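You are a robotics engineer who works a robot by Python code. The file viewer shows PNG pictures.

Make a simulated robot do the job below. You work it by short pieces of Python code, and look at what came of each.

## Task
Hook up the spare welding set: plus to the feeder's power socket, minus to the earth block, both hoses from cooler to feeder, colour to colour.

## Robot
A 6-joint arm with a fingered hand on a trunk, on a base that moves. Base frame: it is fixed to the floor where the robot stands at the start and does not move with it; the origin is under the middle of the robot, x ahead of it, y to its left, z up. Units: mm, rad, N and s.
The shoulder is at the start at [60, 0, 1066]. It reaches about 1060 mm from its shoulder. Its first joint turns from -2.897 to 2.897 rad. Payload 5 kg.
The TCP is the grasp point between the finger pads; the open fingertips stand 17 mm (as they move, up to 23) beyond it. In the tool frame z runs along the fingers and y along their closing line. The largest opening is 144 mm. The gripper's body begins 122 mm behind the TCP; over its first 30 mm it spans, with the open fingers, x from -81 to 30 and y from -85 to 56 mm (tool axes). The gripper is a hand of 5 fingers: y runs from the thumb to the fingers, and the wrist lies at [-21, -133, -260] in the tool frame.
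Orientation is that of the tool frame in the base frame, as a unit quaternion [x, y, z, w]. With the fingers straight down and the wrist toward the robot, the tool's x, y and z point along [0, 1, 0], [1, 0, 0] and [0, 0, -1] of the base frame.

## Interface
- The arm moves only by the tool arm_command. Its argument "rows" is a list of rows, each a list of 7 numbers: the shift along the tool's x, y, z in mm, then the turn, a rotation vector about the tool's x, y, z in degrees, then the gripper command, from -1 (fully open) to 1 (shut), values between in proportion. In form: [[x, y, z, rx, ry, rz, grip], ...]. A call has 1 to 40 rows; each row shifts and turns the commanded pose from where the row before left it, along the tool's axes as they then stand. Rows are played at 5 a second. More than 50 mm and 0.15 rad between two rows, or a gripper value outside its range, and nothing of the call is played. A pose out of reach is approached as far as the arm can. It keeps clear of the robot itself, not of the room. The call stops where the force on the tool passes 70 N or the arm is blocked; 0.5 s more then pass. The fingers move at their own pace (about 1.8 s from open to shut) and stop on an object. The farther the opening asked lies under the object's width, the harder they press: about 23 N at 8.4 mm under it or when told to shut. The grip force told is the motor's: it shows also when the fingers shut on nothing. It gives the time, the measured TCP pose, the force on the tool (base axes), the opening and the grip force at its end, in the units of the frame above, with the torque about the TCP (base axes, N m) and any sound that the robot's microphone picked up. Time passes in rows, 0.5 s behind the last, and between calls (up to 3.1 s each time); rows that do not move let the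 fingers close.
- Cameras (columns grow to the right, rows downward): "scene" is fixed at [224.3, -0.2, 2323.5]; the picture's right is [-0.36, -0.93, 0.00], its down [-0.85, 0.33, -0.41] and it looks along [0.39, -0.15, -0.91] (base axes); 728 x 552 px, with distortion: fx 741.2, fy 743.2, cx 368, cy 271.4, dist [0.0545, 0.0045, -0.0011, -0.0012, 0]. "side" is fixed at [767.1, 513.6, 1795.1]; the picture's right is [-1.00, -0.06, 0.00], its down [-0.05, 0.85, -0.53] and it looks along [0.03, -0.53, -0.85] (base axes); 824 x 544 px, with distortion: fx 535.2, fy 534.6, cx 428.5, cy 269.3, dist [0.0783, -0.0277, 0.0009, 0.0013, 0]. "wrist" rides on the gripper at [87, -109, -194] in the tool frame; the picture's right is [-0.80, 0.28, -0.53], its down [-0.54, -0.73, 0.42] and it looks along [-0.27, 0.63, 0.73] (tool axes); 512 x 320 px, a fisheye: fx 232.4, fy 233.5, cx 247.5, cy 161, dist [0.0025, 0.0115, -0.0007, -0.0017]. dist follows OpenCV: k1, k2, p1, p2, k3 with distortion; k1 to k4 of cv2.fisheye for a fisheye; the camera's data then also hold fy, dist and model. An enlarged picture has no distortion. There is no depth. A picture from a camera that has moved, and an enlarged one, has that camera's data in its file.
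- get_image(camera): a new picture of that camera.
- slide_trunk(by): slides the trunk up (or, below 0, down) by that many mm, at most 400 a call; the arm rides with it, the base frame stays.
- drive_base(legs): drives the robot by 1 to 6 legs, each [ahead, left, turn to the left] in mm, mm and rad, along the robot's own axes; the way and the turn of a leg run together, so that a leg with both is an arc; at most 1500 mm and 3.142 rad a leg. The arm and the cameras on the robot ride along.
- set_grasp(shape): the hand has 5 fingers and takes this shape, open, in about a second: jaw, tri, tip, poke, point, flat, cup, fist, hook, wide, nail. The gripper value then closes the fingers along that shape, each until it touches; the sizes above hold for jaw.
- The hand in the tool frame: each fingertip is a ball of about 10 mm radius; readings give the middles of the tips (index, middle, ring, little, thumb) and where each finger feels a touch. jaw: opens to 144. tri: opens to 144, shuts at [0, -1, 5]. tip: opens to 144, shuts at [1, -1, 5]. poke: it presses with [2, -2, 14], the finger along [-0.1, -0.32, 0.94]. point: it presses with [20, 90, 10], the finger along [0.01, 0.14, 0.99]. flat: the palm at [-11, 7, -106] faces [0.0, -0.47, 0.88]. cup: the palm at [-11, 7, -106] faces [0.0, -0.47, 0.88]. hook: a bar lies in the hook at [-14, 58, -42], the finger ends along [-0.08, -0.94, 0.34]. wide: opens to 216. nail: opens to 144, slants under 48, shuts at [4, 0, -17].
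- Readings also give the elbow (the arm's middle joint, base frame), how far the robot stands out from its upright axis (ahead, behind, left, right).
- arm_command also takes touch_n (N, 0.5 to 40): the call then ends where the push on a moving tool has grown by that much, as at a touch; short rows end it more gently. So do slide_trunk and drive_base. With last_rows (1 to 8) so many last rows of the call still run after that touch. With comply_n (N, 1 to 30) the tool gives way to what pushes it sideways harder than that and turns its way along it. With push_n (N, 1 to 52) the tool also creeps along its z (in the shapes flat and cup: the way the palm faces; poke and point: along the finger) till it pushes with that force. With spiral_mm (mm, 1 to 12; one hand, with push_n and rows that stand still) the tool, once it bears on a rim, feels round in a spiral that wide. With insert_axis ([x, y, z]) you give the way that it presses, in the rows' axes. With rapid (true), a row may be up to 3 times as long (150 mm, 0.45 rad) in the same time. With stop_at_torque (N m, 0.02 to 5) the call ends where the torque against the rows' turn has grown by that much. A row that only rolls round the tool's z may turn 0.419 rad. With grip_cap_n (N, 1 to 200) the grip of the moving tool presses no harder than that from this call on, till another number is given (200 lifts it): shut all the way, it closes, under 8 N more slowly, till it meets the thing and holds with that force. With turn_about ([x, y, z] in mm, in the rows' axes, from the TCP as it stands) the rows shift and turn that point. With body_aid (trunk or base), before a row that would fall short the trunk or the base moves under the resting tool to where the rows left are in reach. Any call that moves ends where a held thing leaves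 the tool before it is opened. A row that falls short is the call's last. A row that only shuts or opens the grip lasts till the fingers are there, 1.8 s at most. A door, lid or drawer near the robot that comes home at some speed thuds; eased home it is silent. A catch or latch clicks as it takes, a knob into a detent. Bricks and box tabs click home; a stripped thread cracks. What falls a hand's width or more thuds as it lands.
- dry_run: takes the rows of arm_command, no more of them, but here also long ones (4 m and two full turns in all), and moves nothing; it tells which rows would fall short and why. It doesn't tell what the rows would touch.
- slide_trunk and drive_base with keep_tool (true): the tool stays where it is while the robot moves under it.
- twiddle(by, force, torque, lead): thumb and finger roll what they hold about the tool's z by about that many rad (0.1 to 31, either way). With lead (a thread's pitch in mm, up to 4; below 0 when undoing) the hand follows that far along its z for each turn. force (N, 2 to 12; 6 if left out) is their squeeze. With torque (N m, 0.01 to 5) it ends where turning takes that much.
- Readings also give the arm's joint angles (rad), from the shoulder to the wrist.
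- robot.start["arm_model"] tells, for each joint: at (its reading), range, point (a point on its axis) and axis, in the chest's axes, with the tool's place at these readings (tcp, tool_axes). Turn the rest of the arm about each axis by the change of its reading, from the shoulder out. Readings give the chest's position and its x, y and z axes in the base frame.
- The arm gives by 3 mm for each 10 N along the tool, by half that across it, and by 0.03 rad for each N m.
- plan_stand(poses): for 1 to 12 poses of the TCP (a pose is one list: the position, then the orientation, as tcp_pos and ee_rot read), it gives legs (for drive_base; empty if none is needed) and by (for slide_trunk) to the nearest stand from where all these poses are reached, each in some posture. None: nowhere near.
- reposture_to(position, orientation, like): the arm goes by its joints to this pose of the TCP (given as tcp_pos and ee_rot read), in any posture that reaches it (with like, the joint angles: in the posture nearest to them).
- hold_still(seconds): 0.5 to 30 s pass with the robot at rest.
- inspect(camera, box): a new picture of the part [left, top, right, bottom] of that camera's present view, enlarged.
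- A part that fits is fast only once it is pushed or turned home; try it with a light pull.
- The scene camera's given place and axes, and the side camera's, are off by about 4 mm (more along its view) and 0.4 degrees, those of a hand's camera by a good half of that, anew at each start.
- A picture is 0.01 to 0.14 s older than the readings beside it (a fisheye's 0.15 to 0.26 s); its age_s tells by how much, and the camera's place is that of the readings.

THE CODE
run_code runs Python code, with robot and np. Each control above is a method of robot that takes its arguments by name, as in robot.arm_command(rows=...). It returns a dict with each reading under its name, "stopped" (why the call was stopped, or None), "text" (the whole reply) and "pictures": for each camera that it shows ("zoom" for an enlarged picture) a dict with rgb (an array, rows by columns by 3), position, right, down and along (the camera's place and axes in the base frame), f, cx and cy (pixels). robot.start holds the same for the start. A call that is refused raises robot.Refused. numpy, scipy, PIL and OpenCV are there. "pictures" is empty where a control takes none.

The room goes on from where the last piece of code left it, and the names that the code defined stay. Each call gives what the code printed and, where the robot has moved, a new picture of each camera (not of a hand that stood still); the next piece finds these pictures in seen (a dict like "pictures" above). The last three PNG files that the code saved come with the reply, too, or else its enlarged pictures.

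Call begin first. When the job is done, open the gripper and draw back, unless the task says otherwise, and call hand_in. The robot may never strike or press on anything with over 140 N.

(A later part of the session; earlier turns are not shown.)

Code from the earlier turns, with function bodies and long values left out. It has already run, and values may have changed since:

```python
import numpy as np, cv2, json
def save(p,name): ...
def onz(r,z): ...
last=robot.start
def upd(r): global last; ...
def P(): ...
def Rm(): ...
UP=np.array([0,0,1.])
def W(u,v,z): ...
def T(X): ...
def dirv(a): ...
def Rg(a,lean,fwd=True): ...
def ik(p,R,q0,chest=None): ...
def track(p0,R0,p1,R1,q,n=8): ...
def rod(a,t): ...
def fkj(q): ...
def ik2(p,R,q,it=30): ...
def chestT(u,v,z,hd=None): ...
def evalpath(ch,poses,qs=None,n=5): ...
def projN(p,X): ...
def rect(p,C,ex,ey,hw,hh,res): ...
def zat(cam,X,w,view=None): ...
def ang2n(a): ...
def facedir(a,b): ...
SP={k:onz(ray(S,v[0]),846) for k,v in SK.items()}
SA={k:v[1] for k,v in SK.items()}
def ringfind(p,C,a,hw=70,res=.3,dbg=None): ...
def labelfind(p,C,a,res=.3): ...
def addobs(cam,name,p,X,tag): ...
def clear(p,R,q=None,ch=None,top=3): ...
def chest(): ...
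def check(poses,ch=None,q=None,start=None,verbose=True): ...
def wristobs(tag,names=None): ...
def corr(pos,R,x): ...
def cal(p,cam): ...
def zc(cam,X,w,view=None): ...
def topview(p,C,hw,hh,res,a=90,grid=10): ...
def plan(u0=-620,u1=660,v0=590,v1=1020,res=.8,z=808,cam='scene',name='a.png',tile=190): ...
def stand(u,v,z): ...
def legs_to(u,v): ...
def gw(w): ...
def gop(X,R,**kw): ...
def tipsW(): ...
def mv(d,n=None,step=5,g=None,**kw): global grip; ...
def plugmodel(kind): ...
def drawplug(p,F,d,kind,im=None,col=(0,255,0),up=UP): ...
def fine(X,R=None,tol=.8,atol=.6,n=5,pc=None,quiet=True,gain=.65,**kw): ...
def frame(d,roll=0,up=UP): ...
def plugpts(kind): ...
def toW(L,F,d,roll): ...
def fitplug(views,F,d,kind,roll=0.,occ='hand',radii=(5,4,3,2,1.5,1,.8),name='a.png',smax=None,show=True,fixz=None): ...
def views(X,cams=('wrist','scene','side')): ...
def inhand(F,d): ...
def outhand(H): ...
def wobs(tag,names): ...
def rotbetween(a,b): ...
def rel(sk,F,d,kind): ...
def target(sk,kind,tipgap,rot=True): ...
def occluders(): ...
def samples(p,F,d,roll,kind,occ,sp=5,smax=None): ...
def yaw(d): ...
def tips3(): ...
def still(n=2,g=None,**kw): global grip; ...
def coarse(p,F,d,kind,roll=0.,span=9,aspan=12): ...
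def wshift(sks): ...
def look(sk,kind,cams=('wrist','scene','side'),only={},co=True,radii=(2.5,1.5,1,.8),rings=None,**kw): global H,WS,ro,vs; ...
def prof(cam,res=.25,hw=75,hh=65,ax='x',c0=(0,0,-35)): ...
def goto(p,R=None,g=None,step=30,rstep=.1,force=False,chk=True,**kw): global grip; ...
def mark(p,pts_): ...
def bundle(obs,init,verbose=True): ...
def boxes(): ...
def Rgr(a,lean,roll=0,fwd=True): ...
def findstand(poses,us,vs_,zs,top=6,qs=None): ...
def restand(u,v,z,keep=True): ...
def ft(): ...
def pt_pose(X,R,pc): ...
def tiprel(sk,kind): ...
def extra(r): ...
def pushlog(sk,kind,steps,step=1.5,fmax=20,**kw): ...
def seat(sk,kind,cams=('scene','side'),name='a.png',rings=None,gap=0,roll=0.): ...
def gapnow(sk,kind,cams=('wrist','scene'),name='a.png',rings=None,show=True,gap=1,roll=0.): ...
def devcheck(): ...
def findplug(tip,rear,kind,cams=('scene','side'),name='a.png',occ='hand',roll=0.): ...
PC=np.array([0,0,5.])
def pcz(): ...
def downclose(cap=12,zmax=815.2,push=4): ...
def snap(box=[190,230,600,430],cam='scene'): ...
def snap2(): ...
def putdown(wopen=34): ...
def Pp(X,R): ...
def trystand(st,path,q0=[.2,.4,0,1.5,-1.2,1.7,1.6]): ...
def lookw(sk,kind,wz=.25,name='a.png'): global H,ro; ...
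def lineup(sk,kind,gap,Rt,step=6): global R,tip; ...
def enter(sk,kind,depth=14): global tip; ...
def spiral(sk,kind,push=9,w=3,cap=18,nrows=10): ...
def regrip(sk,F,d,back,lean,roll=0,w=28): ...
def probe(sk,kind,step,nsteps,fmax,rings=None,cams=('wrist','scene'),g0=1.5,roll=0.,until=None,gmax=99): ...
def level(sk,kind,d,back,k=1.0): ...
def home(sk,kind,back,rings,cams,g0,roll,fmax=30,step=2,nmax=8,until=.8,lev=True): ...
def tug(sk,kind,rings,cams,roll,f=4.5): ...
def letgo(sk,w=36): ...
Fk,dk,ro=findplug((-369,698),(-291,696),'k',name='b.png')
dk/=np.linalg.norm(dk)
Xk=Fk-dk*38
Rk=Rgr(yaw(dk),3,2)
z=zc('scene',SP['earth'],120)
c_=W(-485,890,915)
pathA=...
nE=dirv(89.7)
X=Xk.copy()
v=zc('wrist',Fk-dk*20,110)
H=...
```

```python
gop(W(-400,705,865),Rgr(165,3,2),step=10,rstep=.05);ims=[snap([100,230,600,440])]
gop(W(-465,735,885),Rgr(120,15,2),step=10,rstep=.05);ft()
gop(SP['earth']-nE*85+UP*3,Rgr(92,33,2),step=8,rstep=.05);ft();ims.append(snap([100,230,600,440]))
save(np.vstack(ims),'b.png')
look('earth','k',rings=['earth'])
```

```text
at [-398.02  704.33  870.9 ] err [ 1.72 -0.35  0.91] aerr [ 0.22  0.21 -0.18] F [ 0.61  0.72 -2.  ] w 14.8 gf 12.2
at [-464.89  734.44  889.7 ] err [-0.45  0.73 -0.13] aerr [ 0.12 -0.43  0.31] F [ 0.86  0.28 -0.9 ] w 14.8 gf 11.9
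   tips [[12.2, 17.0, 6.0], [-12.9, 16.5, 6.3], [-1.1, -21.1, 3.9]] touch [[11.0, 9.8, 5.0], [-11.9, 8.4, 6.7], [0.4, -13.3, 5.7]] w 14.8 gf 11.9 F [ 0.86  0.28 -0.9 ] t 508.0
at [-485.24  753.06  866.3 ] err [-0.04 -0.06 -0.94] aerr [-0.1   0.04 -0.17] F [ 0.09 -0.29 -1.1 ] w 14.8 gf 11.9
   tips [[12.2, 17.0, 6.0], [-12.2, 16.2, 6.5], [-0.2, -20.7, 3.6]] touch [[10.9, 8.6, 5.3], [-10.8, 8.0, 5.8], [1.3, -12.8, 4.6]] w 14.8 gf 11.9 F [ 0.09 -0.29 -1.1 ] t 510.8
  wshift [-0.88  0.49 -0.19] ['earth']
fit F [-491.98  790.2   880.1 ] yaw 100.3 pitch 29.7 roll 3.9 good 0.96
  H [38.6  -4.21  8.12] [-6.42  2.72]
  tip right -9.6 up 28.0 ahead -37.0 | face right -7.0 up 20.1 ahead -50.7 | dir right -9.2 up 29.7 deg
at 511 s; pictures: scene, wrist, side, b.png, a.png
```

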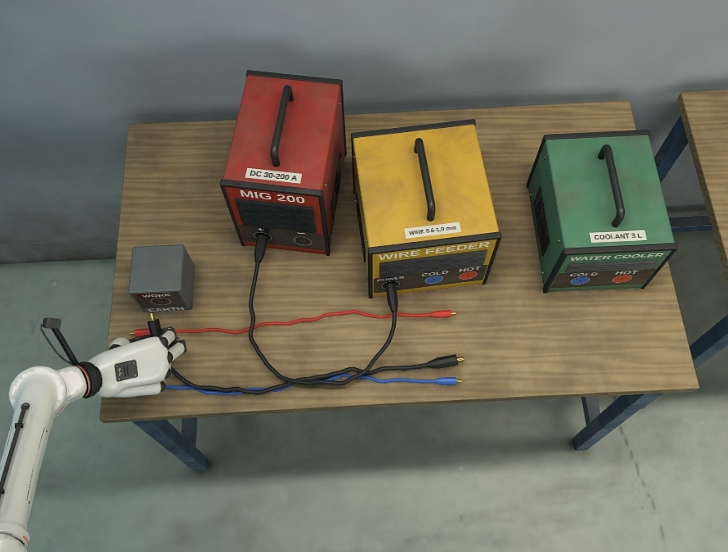

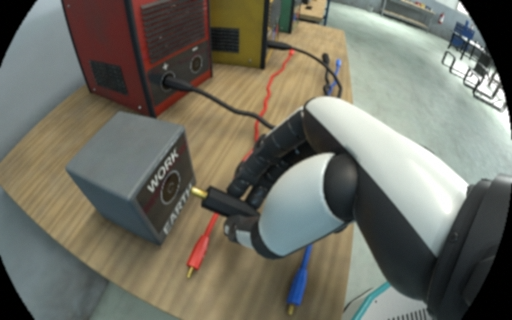

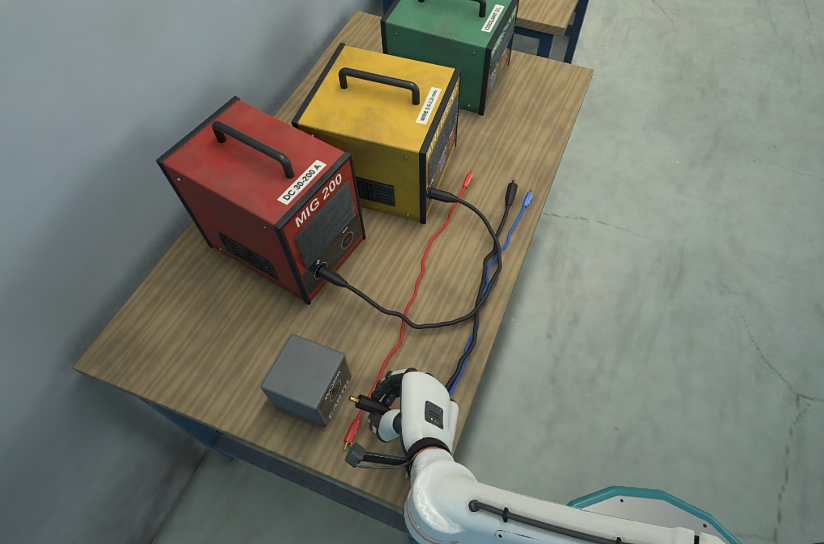

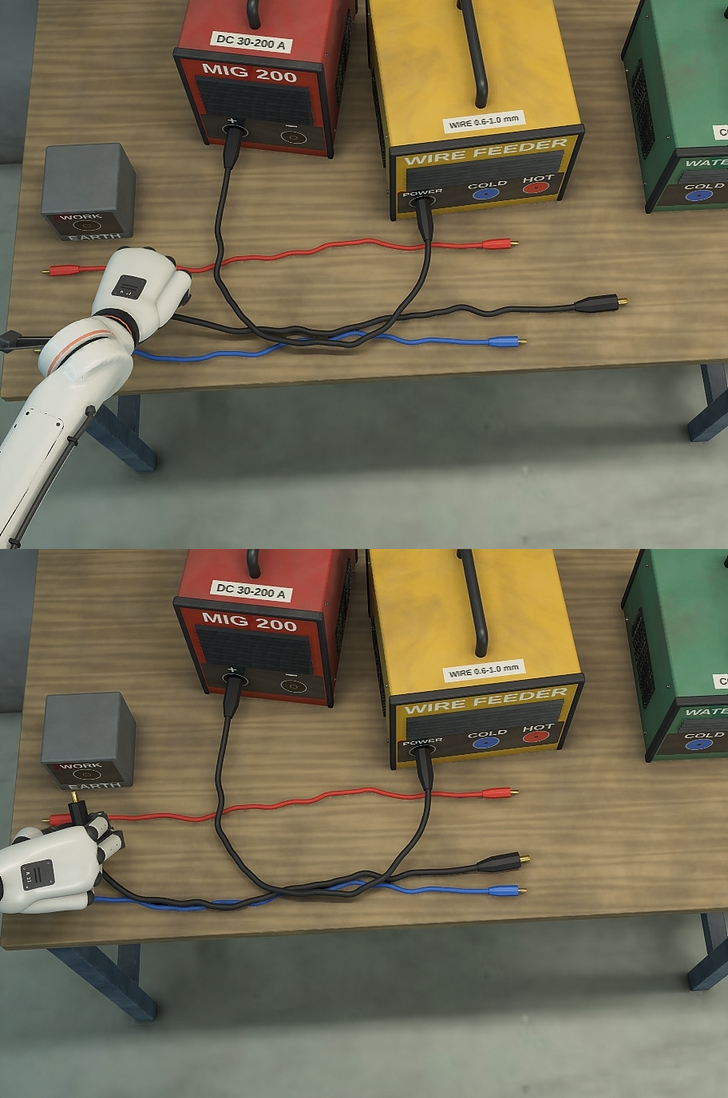

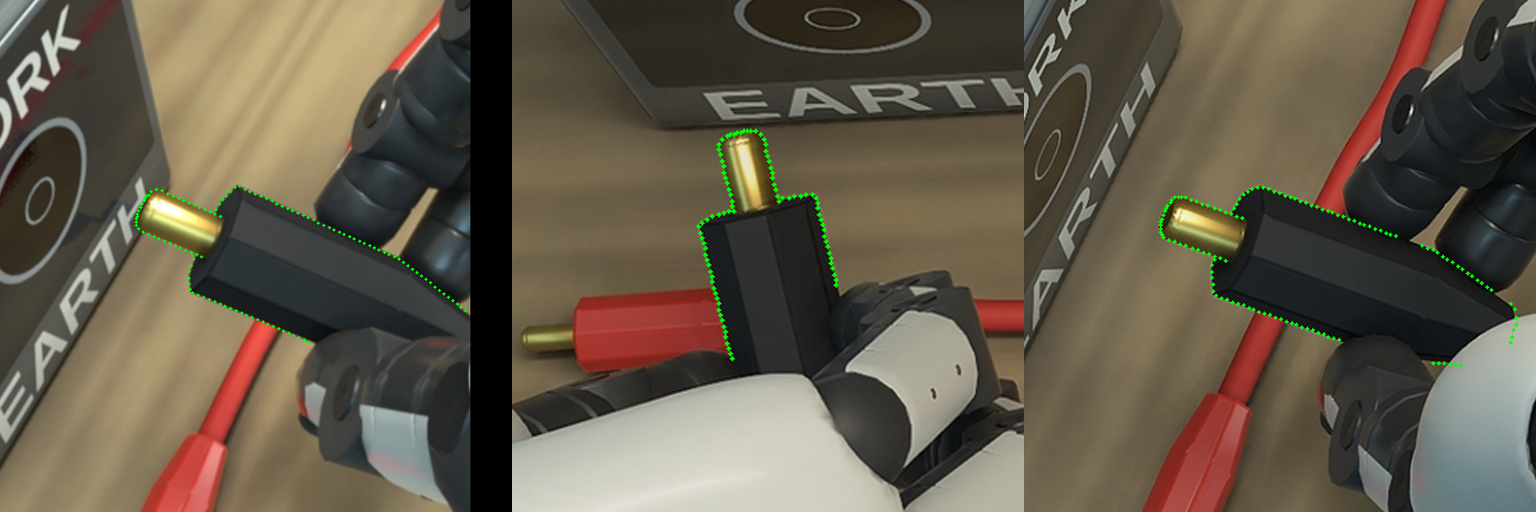

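```python
lineup('earth','k',24,Rgr(85,3,2));ft()
lookw('earth','k')
R=rotbetween(Rm()@H[1],nE)@Rm()
x=enter('earth','k');ft()
if x[2]<4: x=spiral('earth','k')
```

```text
at [-484.33  753.14  866.7 ] err [ 1.23 -0.53  0.39] aerr [ 0.17  0.09 -0.06] F [ 0.2   1.33 -0.9 ] w 14.8 gf 12.3
fine: err [ 0.64  0.12 -0.35] aerr [ 0.17  0.09 -0.06] F [ 0.79  0.47 -0.8 ] n 3
   tips [[12.2, 17.0, 6.0], [-12.2, 15.6, 6.1], [0.2, -21.1, 3.9]] touch [[12.5, 9.4, 5.6], [-11.4, 8.2, 6.1], [1.8, -12.5, 5.1]] w 14.7 gf 12.1 F [ 0.79  0.47 -0.8 ] t 517.2
fit F [-482.66  800.68  859.42] yaw 87.6 pitch 1.0 roll 0.5 good 0.94
  tip before [54.48 -5.99  8.88] wrist only [54.48 -3.67  8.85] taken [54.59 -4.03  8.17]
  tip right 2.5 up 0.3 ahead -24.1 | face right 2.2 up 0.2 ahead -40.0 | dir right 1.1 up 0.6 deg
fine: err [-0.05 -0.15 -0.02] aerr [ 0.13 -0.07 -0.38] F [ 0.45  0.57 -0.4 ] n 1
  tip right -0.0 up -0.0 ahead -4.1 | face right -0.2 up -0.1 ahead -20.1 | dir right 0.4 up 0.1 deg
at [-486.57  786.59  866.4 ] F [ 1.53 -2.13 -0.2 ] w 14.1 gf 12.0 stop stopped in row 7: the force on the tool changed by as much as was asked; the commanded pose now lies on the row's line, as far along as the tool got
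  tip right 0.4 up 0.4 ahead 0.7 | face right 0.2 up 0.4 ahead -15.3 | dir right 0.6 up -0.1 deg
["stopped in row 7: the force on the tool changed by as much as was asked; the commanded pose now lies on the row's line, as far along as the tool got"]
   tips [[12.2, 17.0, 6.0], [-12.2, 15.6, 6.1], [-0.8, -21.0, 3.9]] touch [[11.0, 8.7, 5.5], [-12.1, 8.3, 5.5], [0.6, -12.3, 5.0]] w 14.1 gf 12.0 F [ 1.53 -2.13 -0.2 ] t 521.0
['the tool went since the first touch: [8.2, -4.6, -1.3]', 'stopped in row 10: it sank and bears again, or is held from two sides; the commanded pose is now the measured one']
   tips [[13.7, 16.3, 5.3], [-13.1, 16.0, 5.3], [-0.4, -21.5, 3.9]] touch [[11.4, 8.2, 5.2], [-10.9, 8.5, 6.1], [1.3, -12.8, 3.9]] w 15.3 gf 17.8 F [ 0.8  -2.47 -0.6 ] t 527.1
  tip right 3.0 up -2.2 ahead 9.2 | face right 2.7 up -2.1 ahead -6.8 | dir right 0.9 up -0.6 deg
at 527 s; pictures: scene, wrist, side, a.png
```

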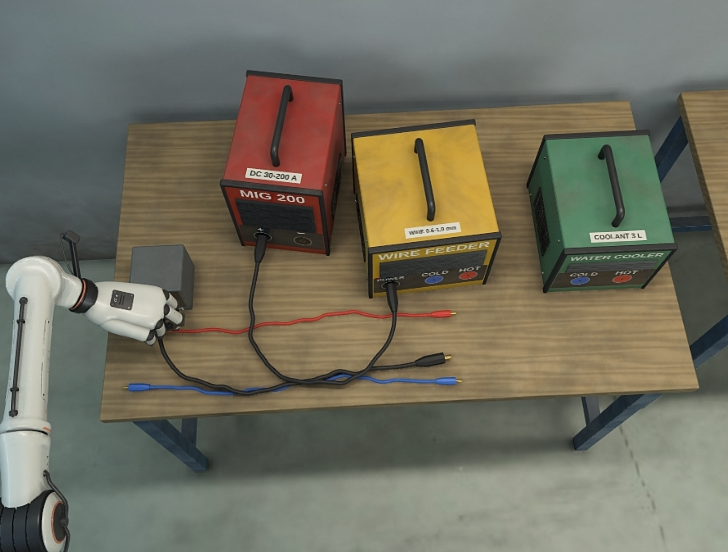

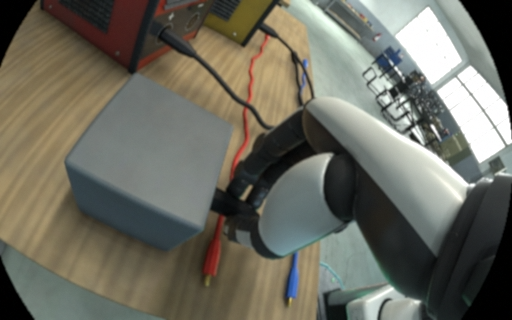

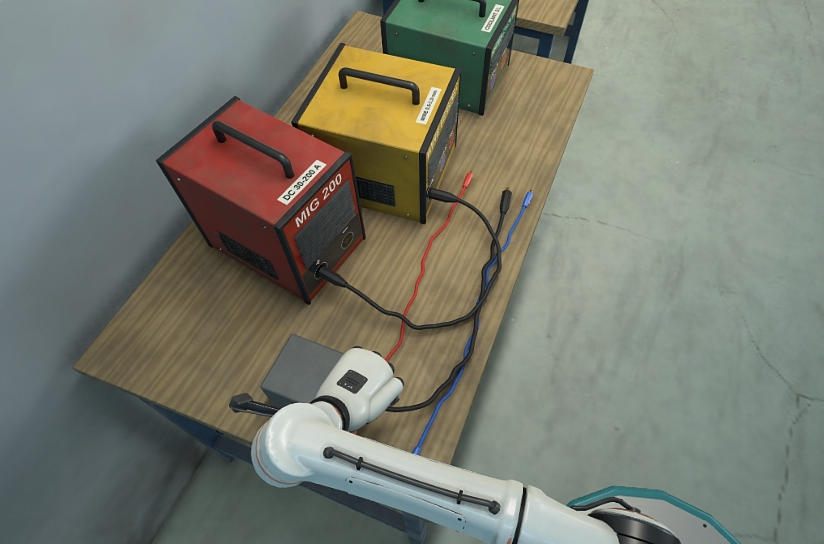

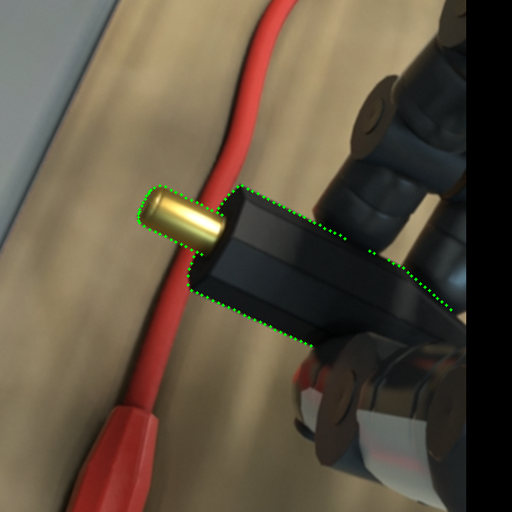

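```python
still(2,grip_cap_n=200)
mv(UP*2,n=2)
r=pushlog('earth','k',7,step=2,fmax=14);ft()
```

```text
at [-484.49  794.41  866.2 ] F [-0.3  -1.99 -1.  ] w 14.4 gf 22.6 stop None
face ahead -6.8 right 1.9 up 0.7 | F along -7.9 right 0.0 up -0.6 gf 22.9 tipx [12.3, -11.5, -0.1] []
face ahead -4.9 right 2.0 up 0.2 | F along -10.9 right 0.6 up -1.2 gf 23.0 tipx [12.3, -11.5, -0.1] []
face ahead -3.3 right 3.6 up 0.7 | F along -14.0 right 1.0 up -1.1 gf 23.4 tipx [12.3, -12.3, -0.1] []
face ahead -1.0 right 1.8 up 0.2 | F along -12.3 right 1.4 up -0.8 gf 22.8 tipx [12.3, -12.3, -0.1] ['heard: snap']
face ahead 0.4 right 2.2 up 0.6 | F along -13.8 right 0.8 up -0.9 gf 23.3 tipx [12.3, -12.3, -0.1] []
face ahead 0.9 right 4.3 up 0.3 | F along -18.1 right 0.4 up -0.2 gf 22.8 tipx [12.1, -13.3, -2.4] []
   tips [[12.1, 15.1, 5.2], [-13.3, 16.2, 5.7], [-2.4, -20.5, 4.5]] touch [[11.2, 7.5, 5.1], [-12.6, 8.7, 6.8], [-1.5, -13.2, 3.3]] w 14.4 gf 22.8 F [  1.01 -17.34  -0.1 ] t 534.1
at 534 s; pictures: scene, wrist, side
```

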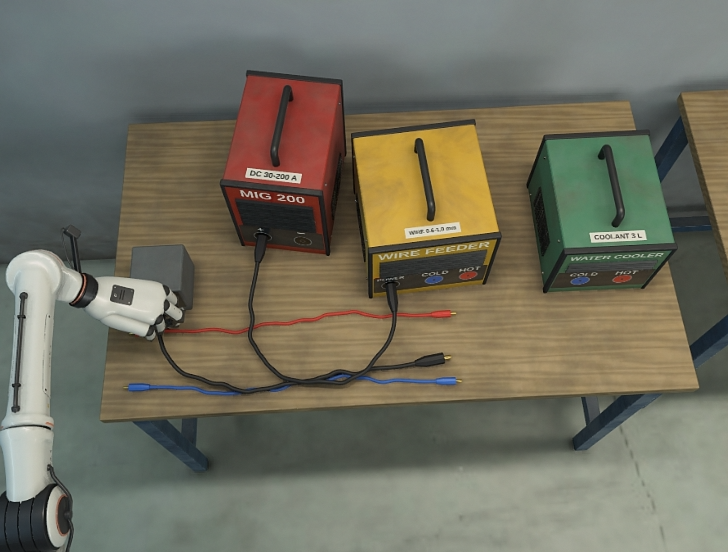

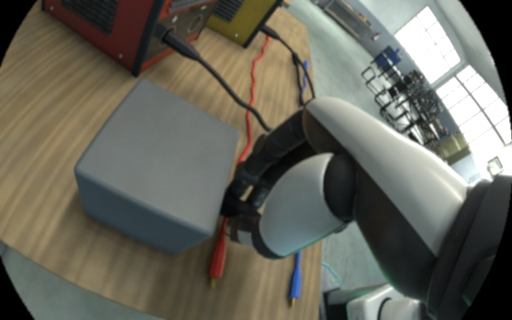

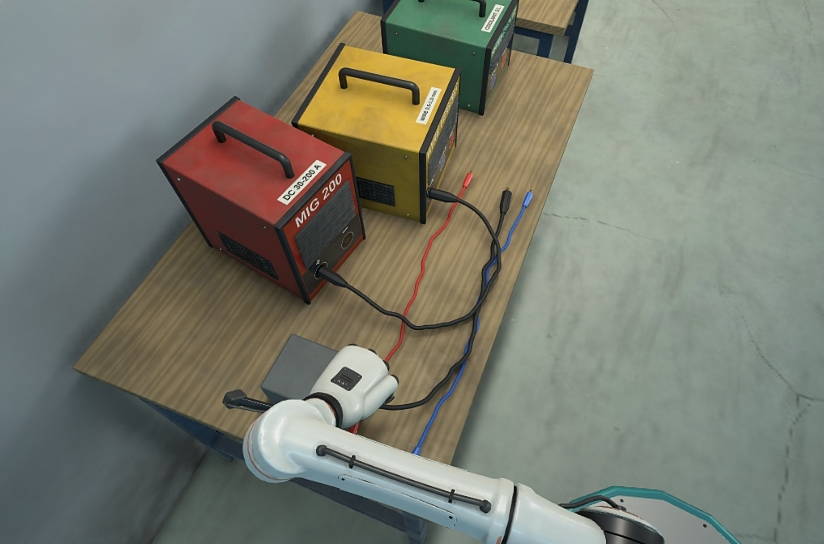

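```python
def tug0(sk,kind,f=4):
    n_=dirv(SA[sk])
    for i in range(12):
        fa=np.array(last.get('mean force',last['force']))@n_
        if fa>f: break
        pushlog(sk,kind,1,step=-2.5 if fa<-5 else -1.2,fmax=99)
    pushlog(sk,kind,1,step=2,fmax=99)
tug0('earth','k')
letgo('earth')
gop(W(-400,700,980),Rgr(120,20))
F,d,ro,vs=seat('earth','k',('wrist','scene','side'),gap=.5,roll=.05,rings=['earth','minus'])
```

```text
face ahead 0.5 right 4.3 up 0.4 | F along -11.9 right 0.2 up -0.4 gf 22.6 tipx [12.1, -13.3, -2.4] []
face ahead 1.0 right 2.5 up 0.3 | F along -2.8 right 0.4 up 0.3 gf 22.9 tipx [12.1, -13.3, -0.2] []
face ahead 0.8 right 2.4 up 0.5 | F along -0.9 right 0.2 up -2.2 gf 22.9 tipx [11.5, -13.3, -0.2] []
face ahead -0.2 right 2.8 up 0.2 | F along 5.4 right 0.9 up -3.2 gf 23.0 tipx [13.1, -12.5, -0.2] []
face ahead 0.4 right 3.0 up 0.4 | F along -1.2 right 0.8 up -2.8 gf 22.9 tipx [13.0, -13.5, -0.2] []
[]
at [-485.    793.72  896.4 ] F [-1.17  0.04  0.7 ] w 35.3 gf 0.1 stop None
at [-484.77  769.4   937.6 ] F [ 0.44 -0.38  0.3 ] w 35.3 gf 0.1 stop None
at [-398.98  699.18  985.3 ] err [0.12 0.75 0.6 ] aerr [0.04 0.01 0.59] F [-0.7  -0.12 -0.6 ] w 35.4 gf 0.0
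fit F [-484.69  843.19  860.47] yaw 90.9 pitch 1.2 roll 0.6 good 0.97
  tip right -0.3 up 0.8 ahead 18.4 | face right 0.0 up 0.4 ahead 2.4 | dir right -1.2 up 1.2 deg
at 546 s; pictures: scene, wrist, side, a.png
```

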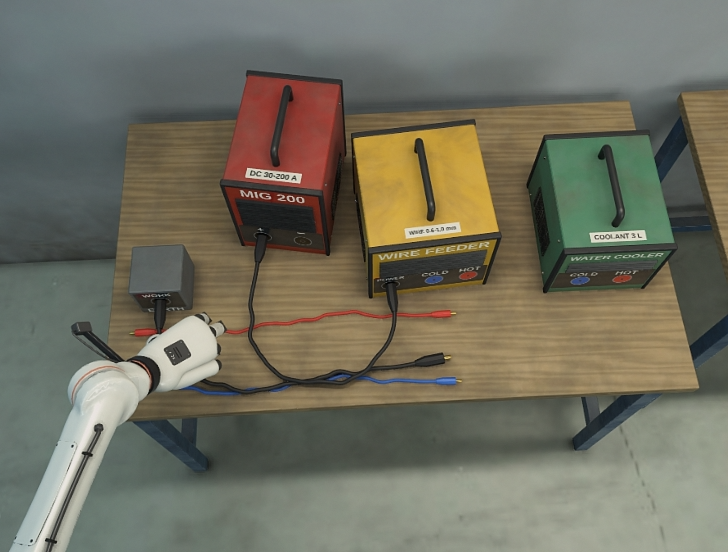

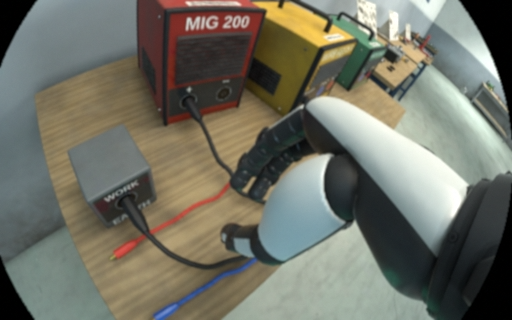

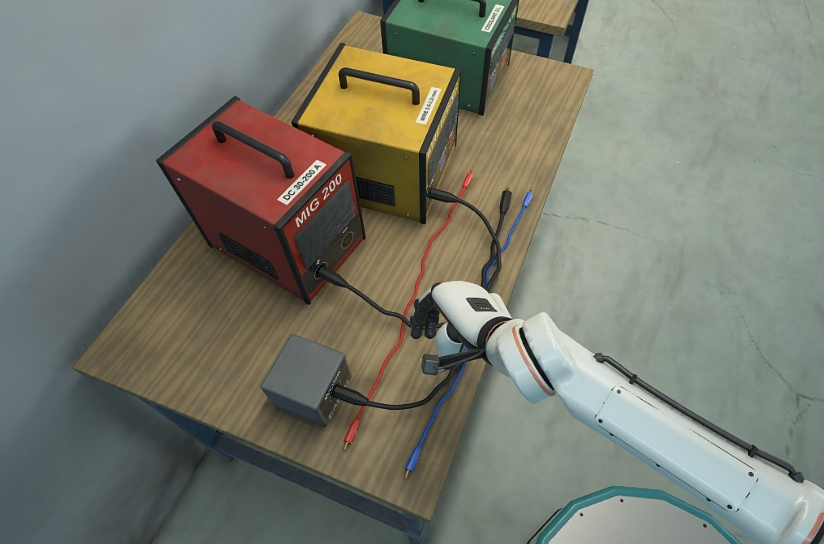

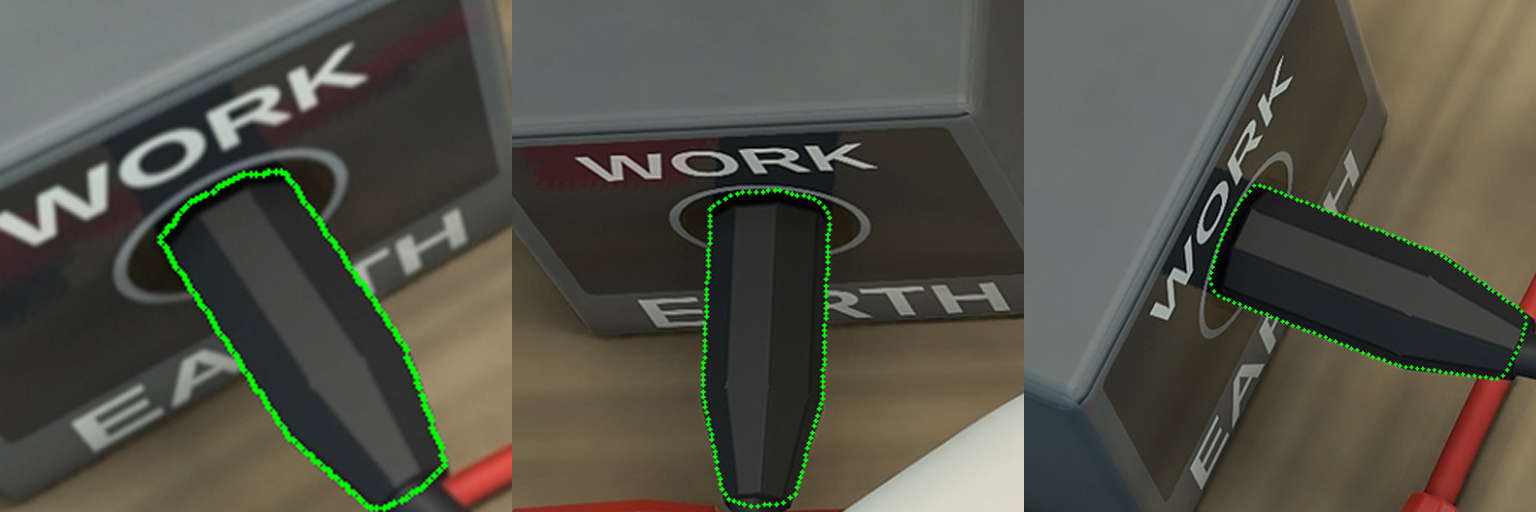

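```python
def seat(sk,kind,cams=('scene','side'),name='a.png',rings=None,gap=0,roll=0.,radii=(1.6,1.2,1,.8)):
    n_=dirv(SA[sk]);F=SP[sk]-n_*gap;vs=views(F-n_*20,cams)
    if 'wrist' in cams:
        WS,ok=wshift(rings or [sk]);vs[cams.index('wrist')]['position']+=WS
    F,d,ro=fitplug(vs,F,n_,kind,roll=roll,radii=radii,smax=-1,name=name);rel(sk,F,d,kind);return F,d,ro,vs
F,d,ro,vs=seat('earth','k',('scene','side'),gap=1,roll=.02,name='b.png')
gop(W(-520,680,1000),Rgr(120,10))
plan(-620,340,570,1020,res=.6)
```

```text
fit F [-484.62  840.55  859.78] yaw 90.9 pitch 0.0 roll 0.8 good 0.95
  tip right -0.3 up -0.3 ahead 15.7 | face right 0.1 up -0.3 ahead -0.3 | dir right -1.2 up 0.0 deg
at [-519.36  678.78 1005.  ] err [ 0.15 -0.38  0.08] aerr [ 0.09  0.16 -0.12] F [0.13 0.88 0.1 ] w 35.4 gf 0.0
at 548 s; pictures: scene, wrist, side, b.png, a.png
```

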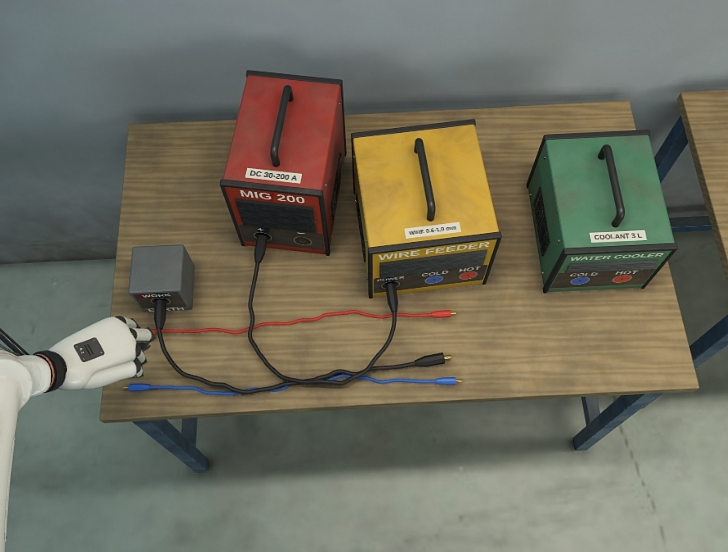

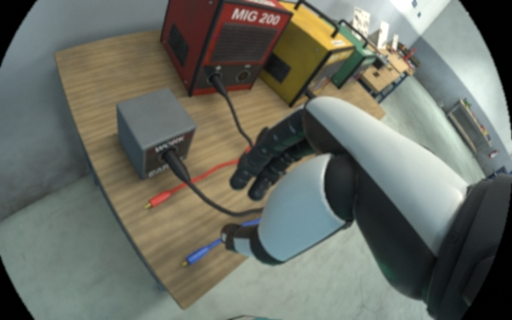

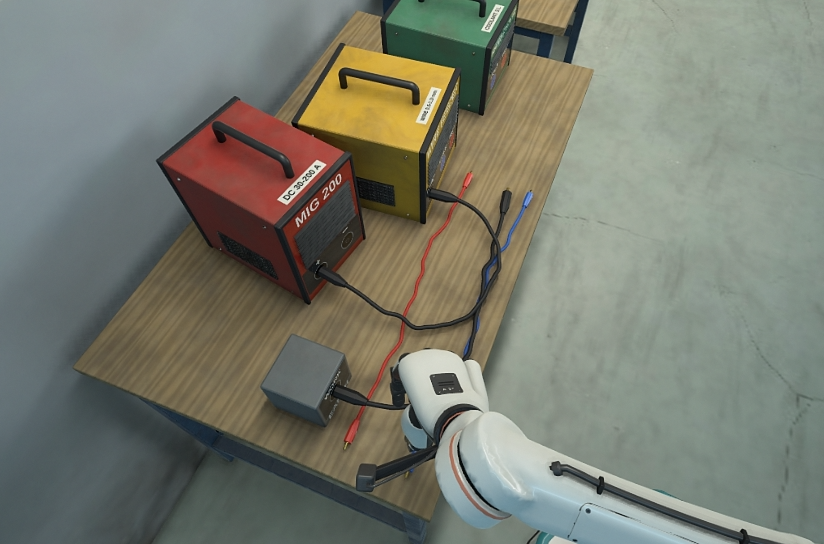

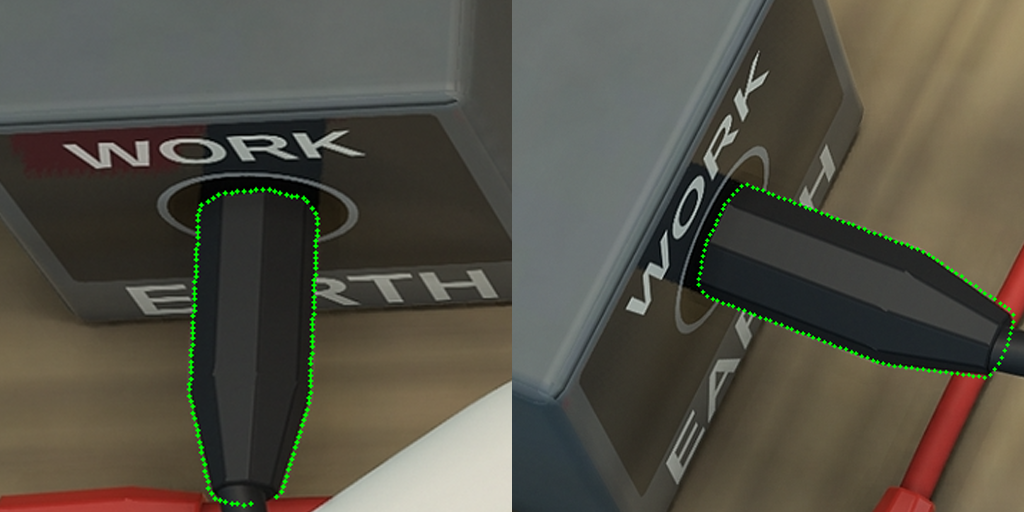

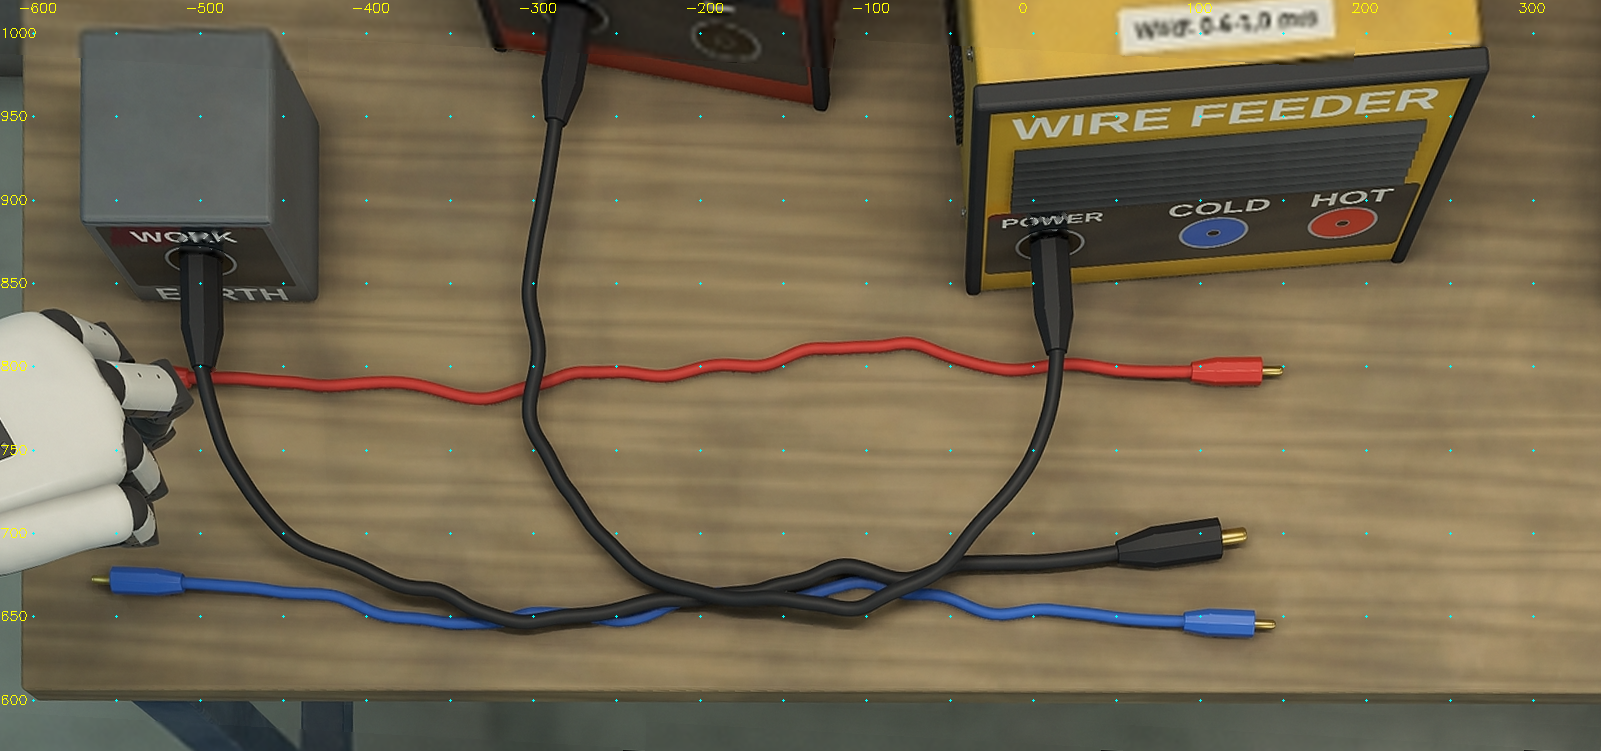

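```python
Fk,dk,ro=findplug((128,700),(50,690),'k',name='b.png')
dk[2]=0;dk/=np.linalg.norm(dk);Xk=Fk-dk*37;Rk=Rgr(yaw(dk),3,0)
trystand((0,215,980),[Pp(Xk+UP*90,Rk),Pp(Xk+UP*2,Rk)])
print(clear(*Pp(Xk+UP*2,Rk),top=5))
nM=dirv(SA['minus'])
for r_ in (20,25,30,35,-50,-55,-60): print(r_,clear(*Pp(SP['minus']-nM*39,Rgr(78,3.5,r_)),top=3))
```

```text
fit F [111.18 696.17 811.19] yaw 8.2 pitch 0.4 roll 2.5 good 0.89
(0, 215, 980)
  to [ 74. 691. 906.] smin 0.32 marg 0.65 err 0.0 (58, 'wr', 'feedg') [ 0.38  0.35  0.    1.65 -0.95  2.21  2.18]
  to [ 74. 691. 818.] smin 0.34 marg 0.63 err 0.0 (-7, 'fore', 'feedg') [ 0.38  0.45  0.    1.73 -0.79  1.93  2.37]
[(1, 'wr2', 'feedg'), (5, 'wr2', 'feed'), (47, 'thM', 'table'), (47, 'wr2', 'feedh'), (147, 'wr2', 'migg')]
20 [(2, 'rod', 'migg'), (73, 'thM', 'table'), (89, 'palm3', 'migh')]
25 [(6, 'idxK', 'migg'), (68, 'thM', 'table'), (70, 'wr', 'earth')]
30 [(6, 'idxK', 'migg'), (51, 'wr', 'earth'), (62, 'thM', 'table')]
35 [(5, 'idxK', 'migg'), (31, 'wr', 'earth'), (56, 'thM', 'table')]
-50 [(10, 'thB', 'migg'), (13, 'wr', 'feed'), (19, 'wr', 'feedg')]
-55 [(-6, 'wr', 'feed'), (-1, 'wr', 'feedg'), (11, 'thB', 'migg')]
-60 [(-26, 'wr', 'feed'), (-19, 'wr', 'feedg'), (13, 'thB', 'migg')]
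at 548 s; pictures: b.png
```

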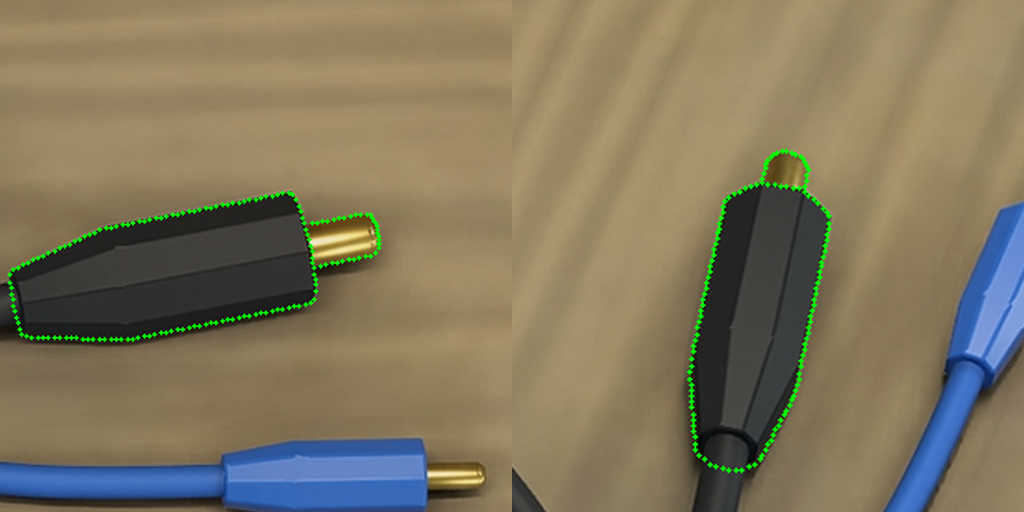

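```python
Xr=Fk-dk*27;Rr=Rgr(yaw(dk),0,0,False)
path=[Pp(Xr+UP*80,Rr),Pp(Xr+UP*2,Rr),Pp(W(40,580,880),Rgr(0,0,0,False)),Pp(W(-30,620,980),Rgr(30,0,0,False)),Pp(W(-110,770,900),Rgr(75,0,0,False)),Pp(W(-110,770,813),Rgr(75,0,0,False))]
for p,R in path: print(clear(p,R))
res=findstand(path,range(-300,401,100),(-40,30,100,170),(750,850,950))
```

```text
[(94, 'midP', 'feedg'), (99, 'midP', 'feed'), (125, 'thM', 'table')]
[(47, 'thM', 'table'), (98, 'midP', 'feedg'), (99, 'midP', 'feed')]
[(118, 'idxP', 'table'), (203, 'idxP', 'feedg'), (208, 'idxP', 'feed')]
[(148, 'litP', 'feedg'), (154, 'litP', 'feed'), (212, 'litK', 'feedh')]
[(22, 'palm4', 'feedg'), (26, 'palm4', 'feed'), (95, 'litK', 'migg')]
[(7, 'palm4', 'feedg'), (12, 'palm4', 'feed'), (47, 'thM', 'table')]
(0.25, 0.3, 0.42, -300, 170, 950, (92, 'fore', 'feedh'))
(0.22, 0.24, 0.37, -300, 170, 850, (92, 'fore', 'feedh'))
(0.22, 0.22, 0.49, -300, 100, 950, (92, 'fore', 'feedh'))
(0.21, 0.29, 0.35, -200, 100, 950, (92, 'fore', 'feedh'))
(0.21, 0.23, 0.35, -100, 30, 950, (92, 'fore', 'feedh'))
(0.19, 0.19, 0.43, 400, 100, 950, (92, 'fore', 'feedh'))
at 548 s; pictures: none, as the robot has not moved
```

```python
restand(-200,100,950,keep=False)
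still(2,gw(30))
gop(W(-20,700,1000),Rgr(160,0,0))
gop(Xr+UP*70,Rr)
X=Xr+dirv(yaw(dk)+90)*.5;X[2]=834;fine(X,Rr,tol=.8)
if downclose():
    mv(UP*20,step=4);ft()
save(np.hstack([zc('wrist',P()+Rm()@PC,110)['rgb'],zc('side',P()+Rm()@PC,80)['rgb'][:512]]),'a.png')
```

```text
trunk None
base None
chest [-199.31  100.52  949.  ] tcp [-157.79  725.72 1104.5 ] [ 0.26 -0.01  0.    1.54 -0.93  1.41  0.84]
at [ -18.4   700.56 1005.6 ] err [1.6  0.65 0.6 ] aerr [ 0.    0.16 -0.05] F [0.16 0.47 0.7 ] w 30.4 gf 0.1
at [ 86.02 692.12 885.7 ] err [ 1.56 -0.22 -0.49] aerr [ 0.07 -0.32  0.03] F [-0.83 -1.32 -0.5 ] w 30.4 gf 0.0
fine: err [-0.33  0.54  0.6 ] aerr [ 0.07 -0.32  0.03] F [-0.79  0.48  0.3 ] n 4
at [ 83.84 692.36 817.2 ] F [-0.6   0.23  1.8 ] w 28.0 gf 0.0 stop stopped in row 13: the force on the tool changed by as much as was asked; the commanded pose now lies on the row's line, as far along as the tool got
[[67.5, 715.1, 811.3], [92.1, 718.7, 812.5], [87.3, 667.0, 812.5]]
   tips [[13.0, 24.8, 5.9], [-11.9, 24.9, 4.7], [0.2, -25.6, 4.7]] touch [[5.0, -30.4, 18.3]] w 28.0 gf 0.0 F [-0.6   0.23  1.8 ] t 565.6
pinch z 811.5
[[68.4, 707.8, 810.7], [94.0, 711.8, 812.0], [86.1, 670.6, 812.3]] None
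   tips [[12.8, 17.0, 5.7], [-13.1, 17.3, 4.4], [0.6, -22.3, 4.1]] touch [[11.5, 12.5, 9.3], [-13.3, 9.1, 4.4], [0.3, -14.3, 5.3]] w 17.9 gf 12.0 F [-0.26 -0.5   2.6 ] t 567.8
at [ 83.87 692.26 836.5 ] F [-0.8  -0.78  0.  ] w 17.5 gf 11.3 stop None
   tips [[12.8, 17.0, 5.7], [-13.1, 17.3, 4.4], [-1.1, -20.5, 3.8]] touch [[12.9, 8.9, 5.4], [-13.1, 8.6, 5.1], [0.0, -12.7, 4.0]] w 17.5 gf 11.3 F [-0.8  -0.78  0.  ] t 569.2
at 569 s; pictures: scene, wrist, side, a.png
```

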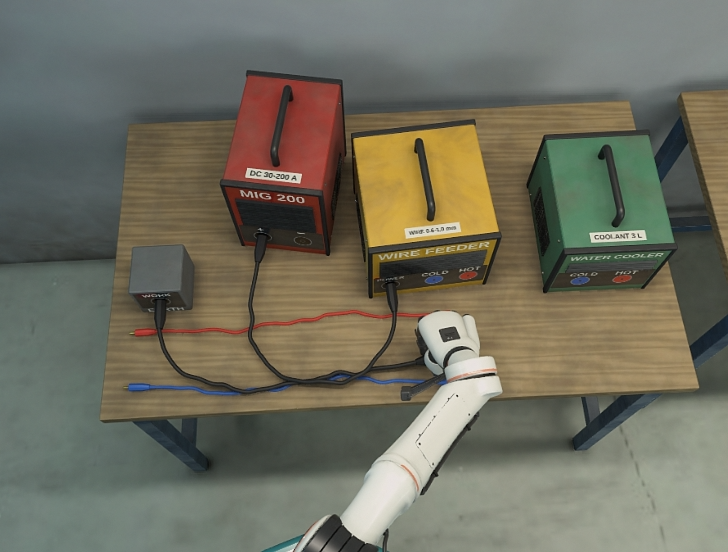

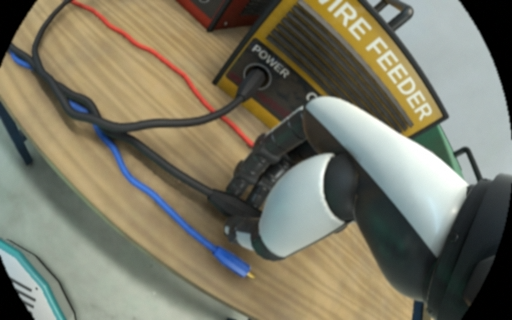

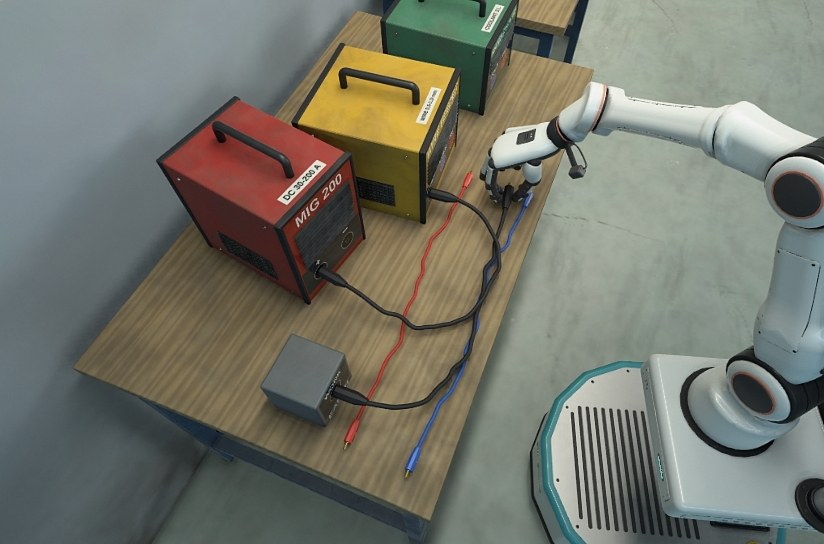

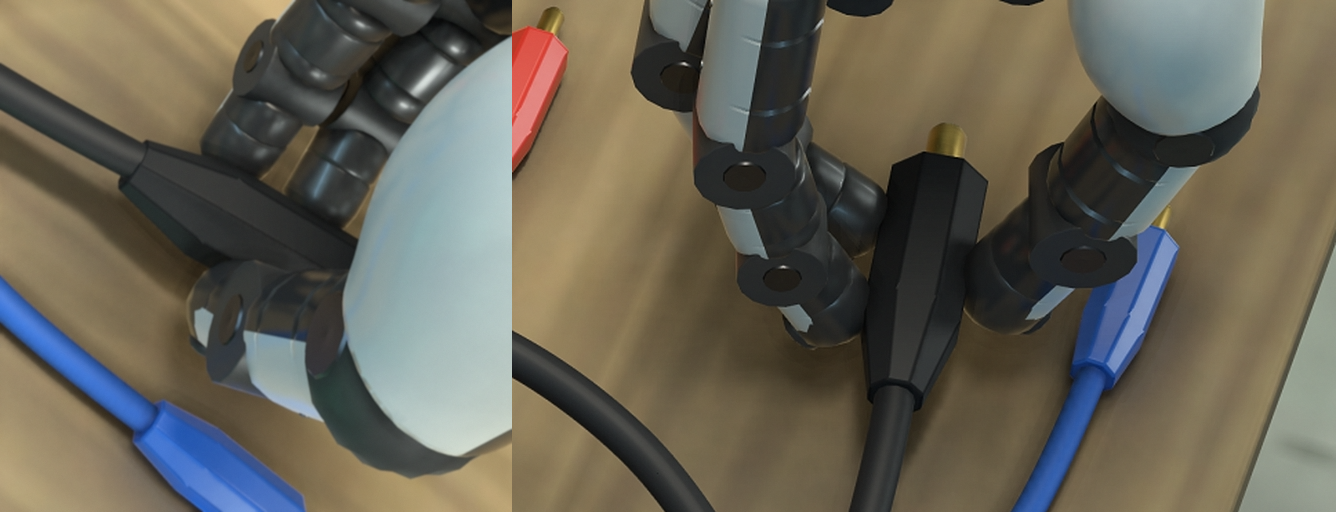

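```python
def snap2(): return np.hstack([cv2.resize(snap([110,220,520,460]),(728,426)),cv2.resize(snap([310,150,590,490],'side'),(351,426))])
gop(W(82,680,885),Rgr(5,0,0,False),step=8);ims=[snap2()]
gop(W(68,570,900),Rgr(-8,0,0,False),step=8,rstep=.04);ims.append(snap2());ft()
save(np.vstack(ims),'a.png')
```

```text
at [ 81.12 680.64 891.2 ] err [-0.87  0.73  1.2 ] aerr [0.   0.   0.34] F [-1.05 -0.66 -1.9 ] w 17.6 gf 11.8
at [ 68.58 569.43 904.1 ] err [ 0.59 -0.5  -0.9 ] aerr [-0.09  0.07  0.11] F [-1.13  0.89 -1.1 ] w 17.3 gf 11.9
   tips [[11.8, 17.2, 5.9], [-12.1, 16.7, 5.6], [-1.1, -20.5, 4.5]] touch [[12.3, 9.1, 6.1], [-12.2, 10.0, 5.3], [-1.0, -12.8, 3.9]] w 17.3 gf 11.9 F [-1.13  0.89 -1.1 ] t 574.6
at 575 s; pictures: scene, wrist, side, a.png
```

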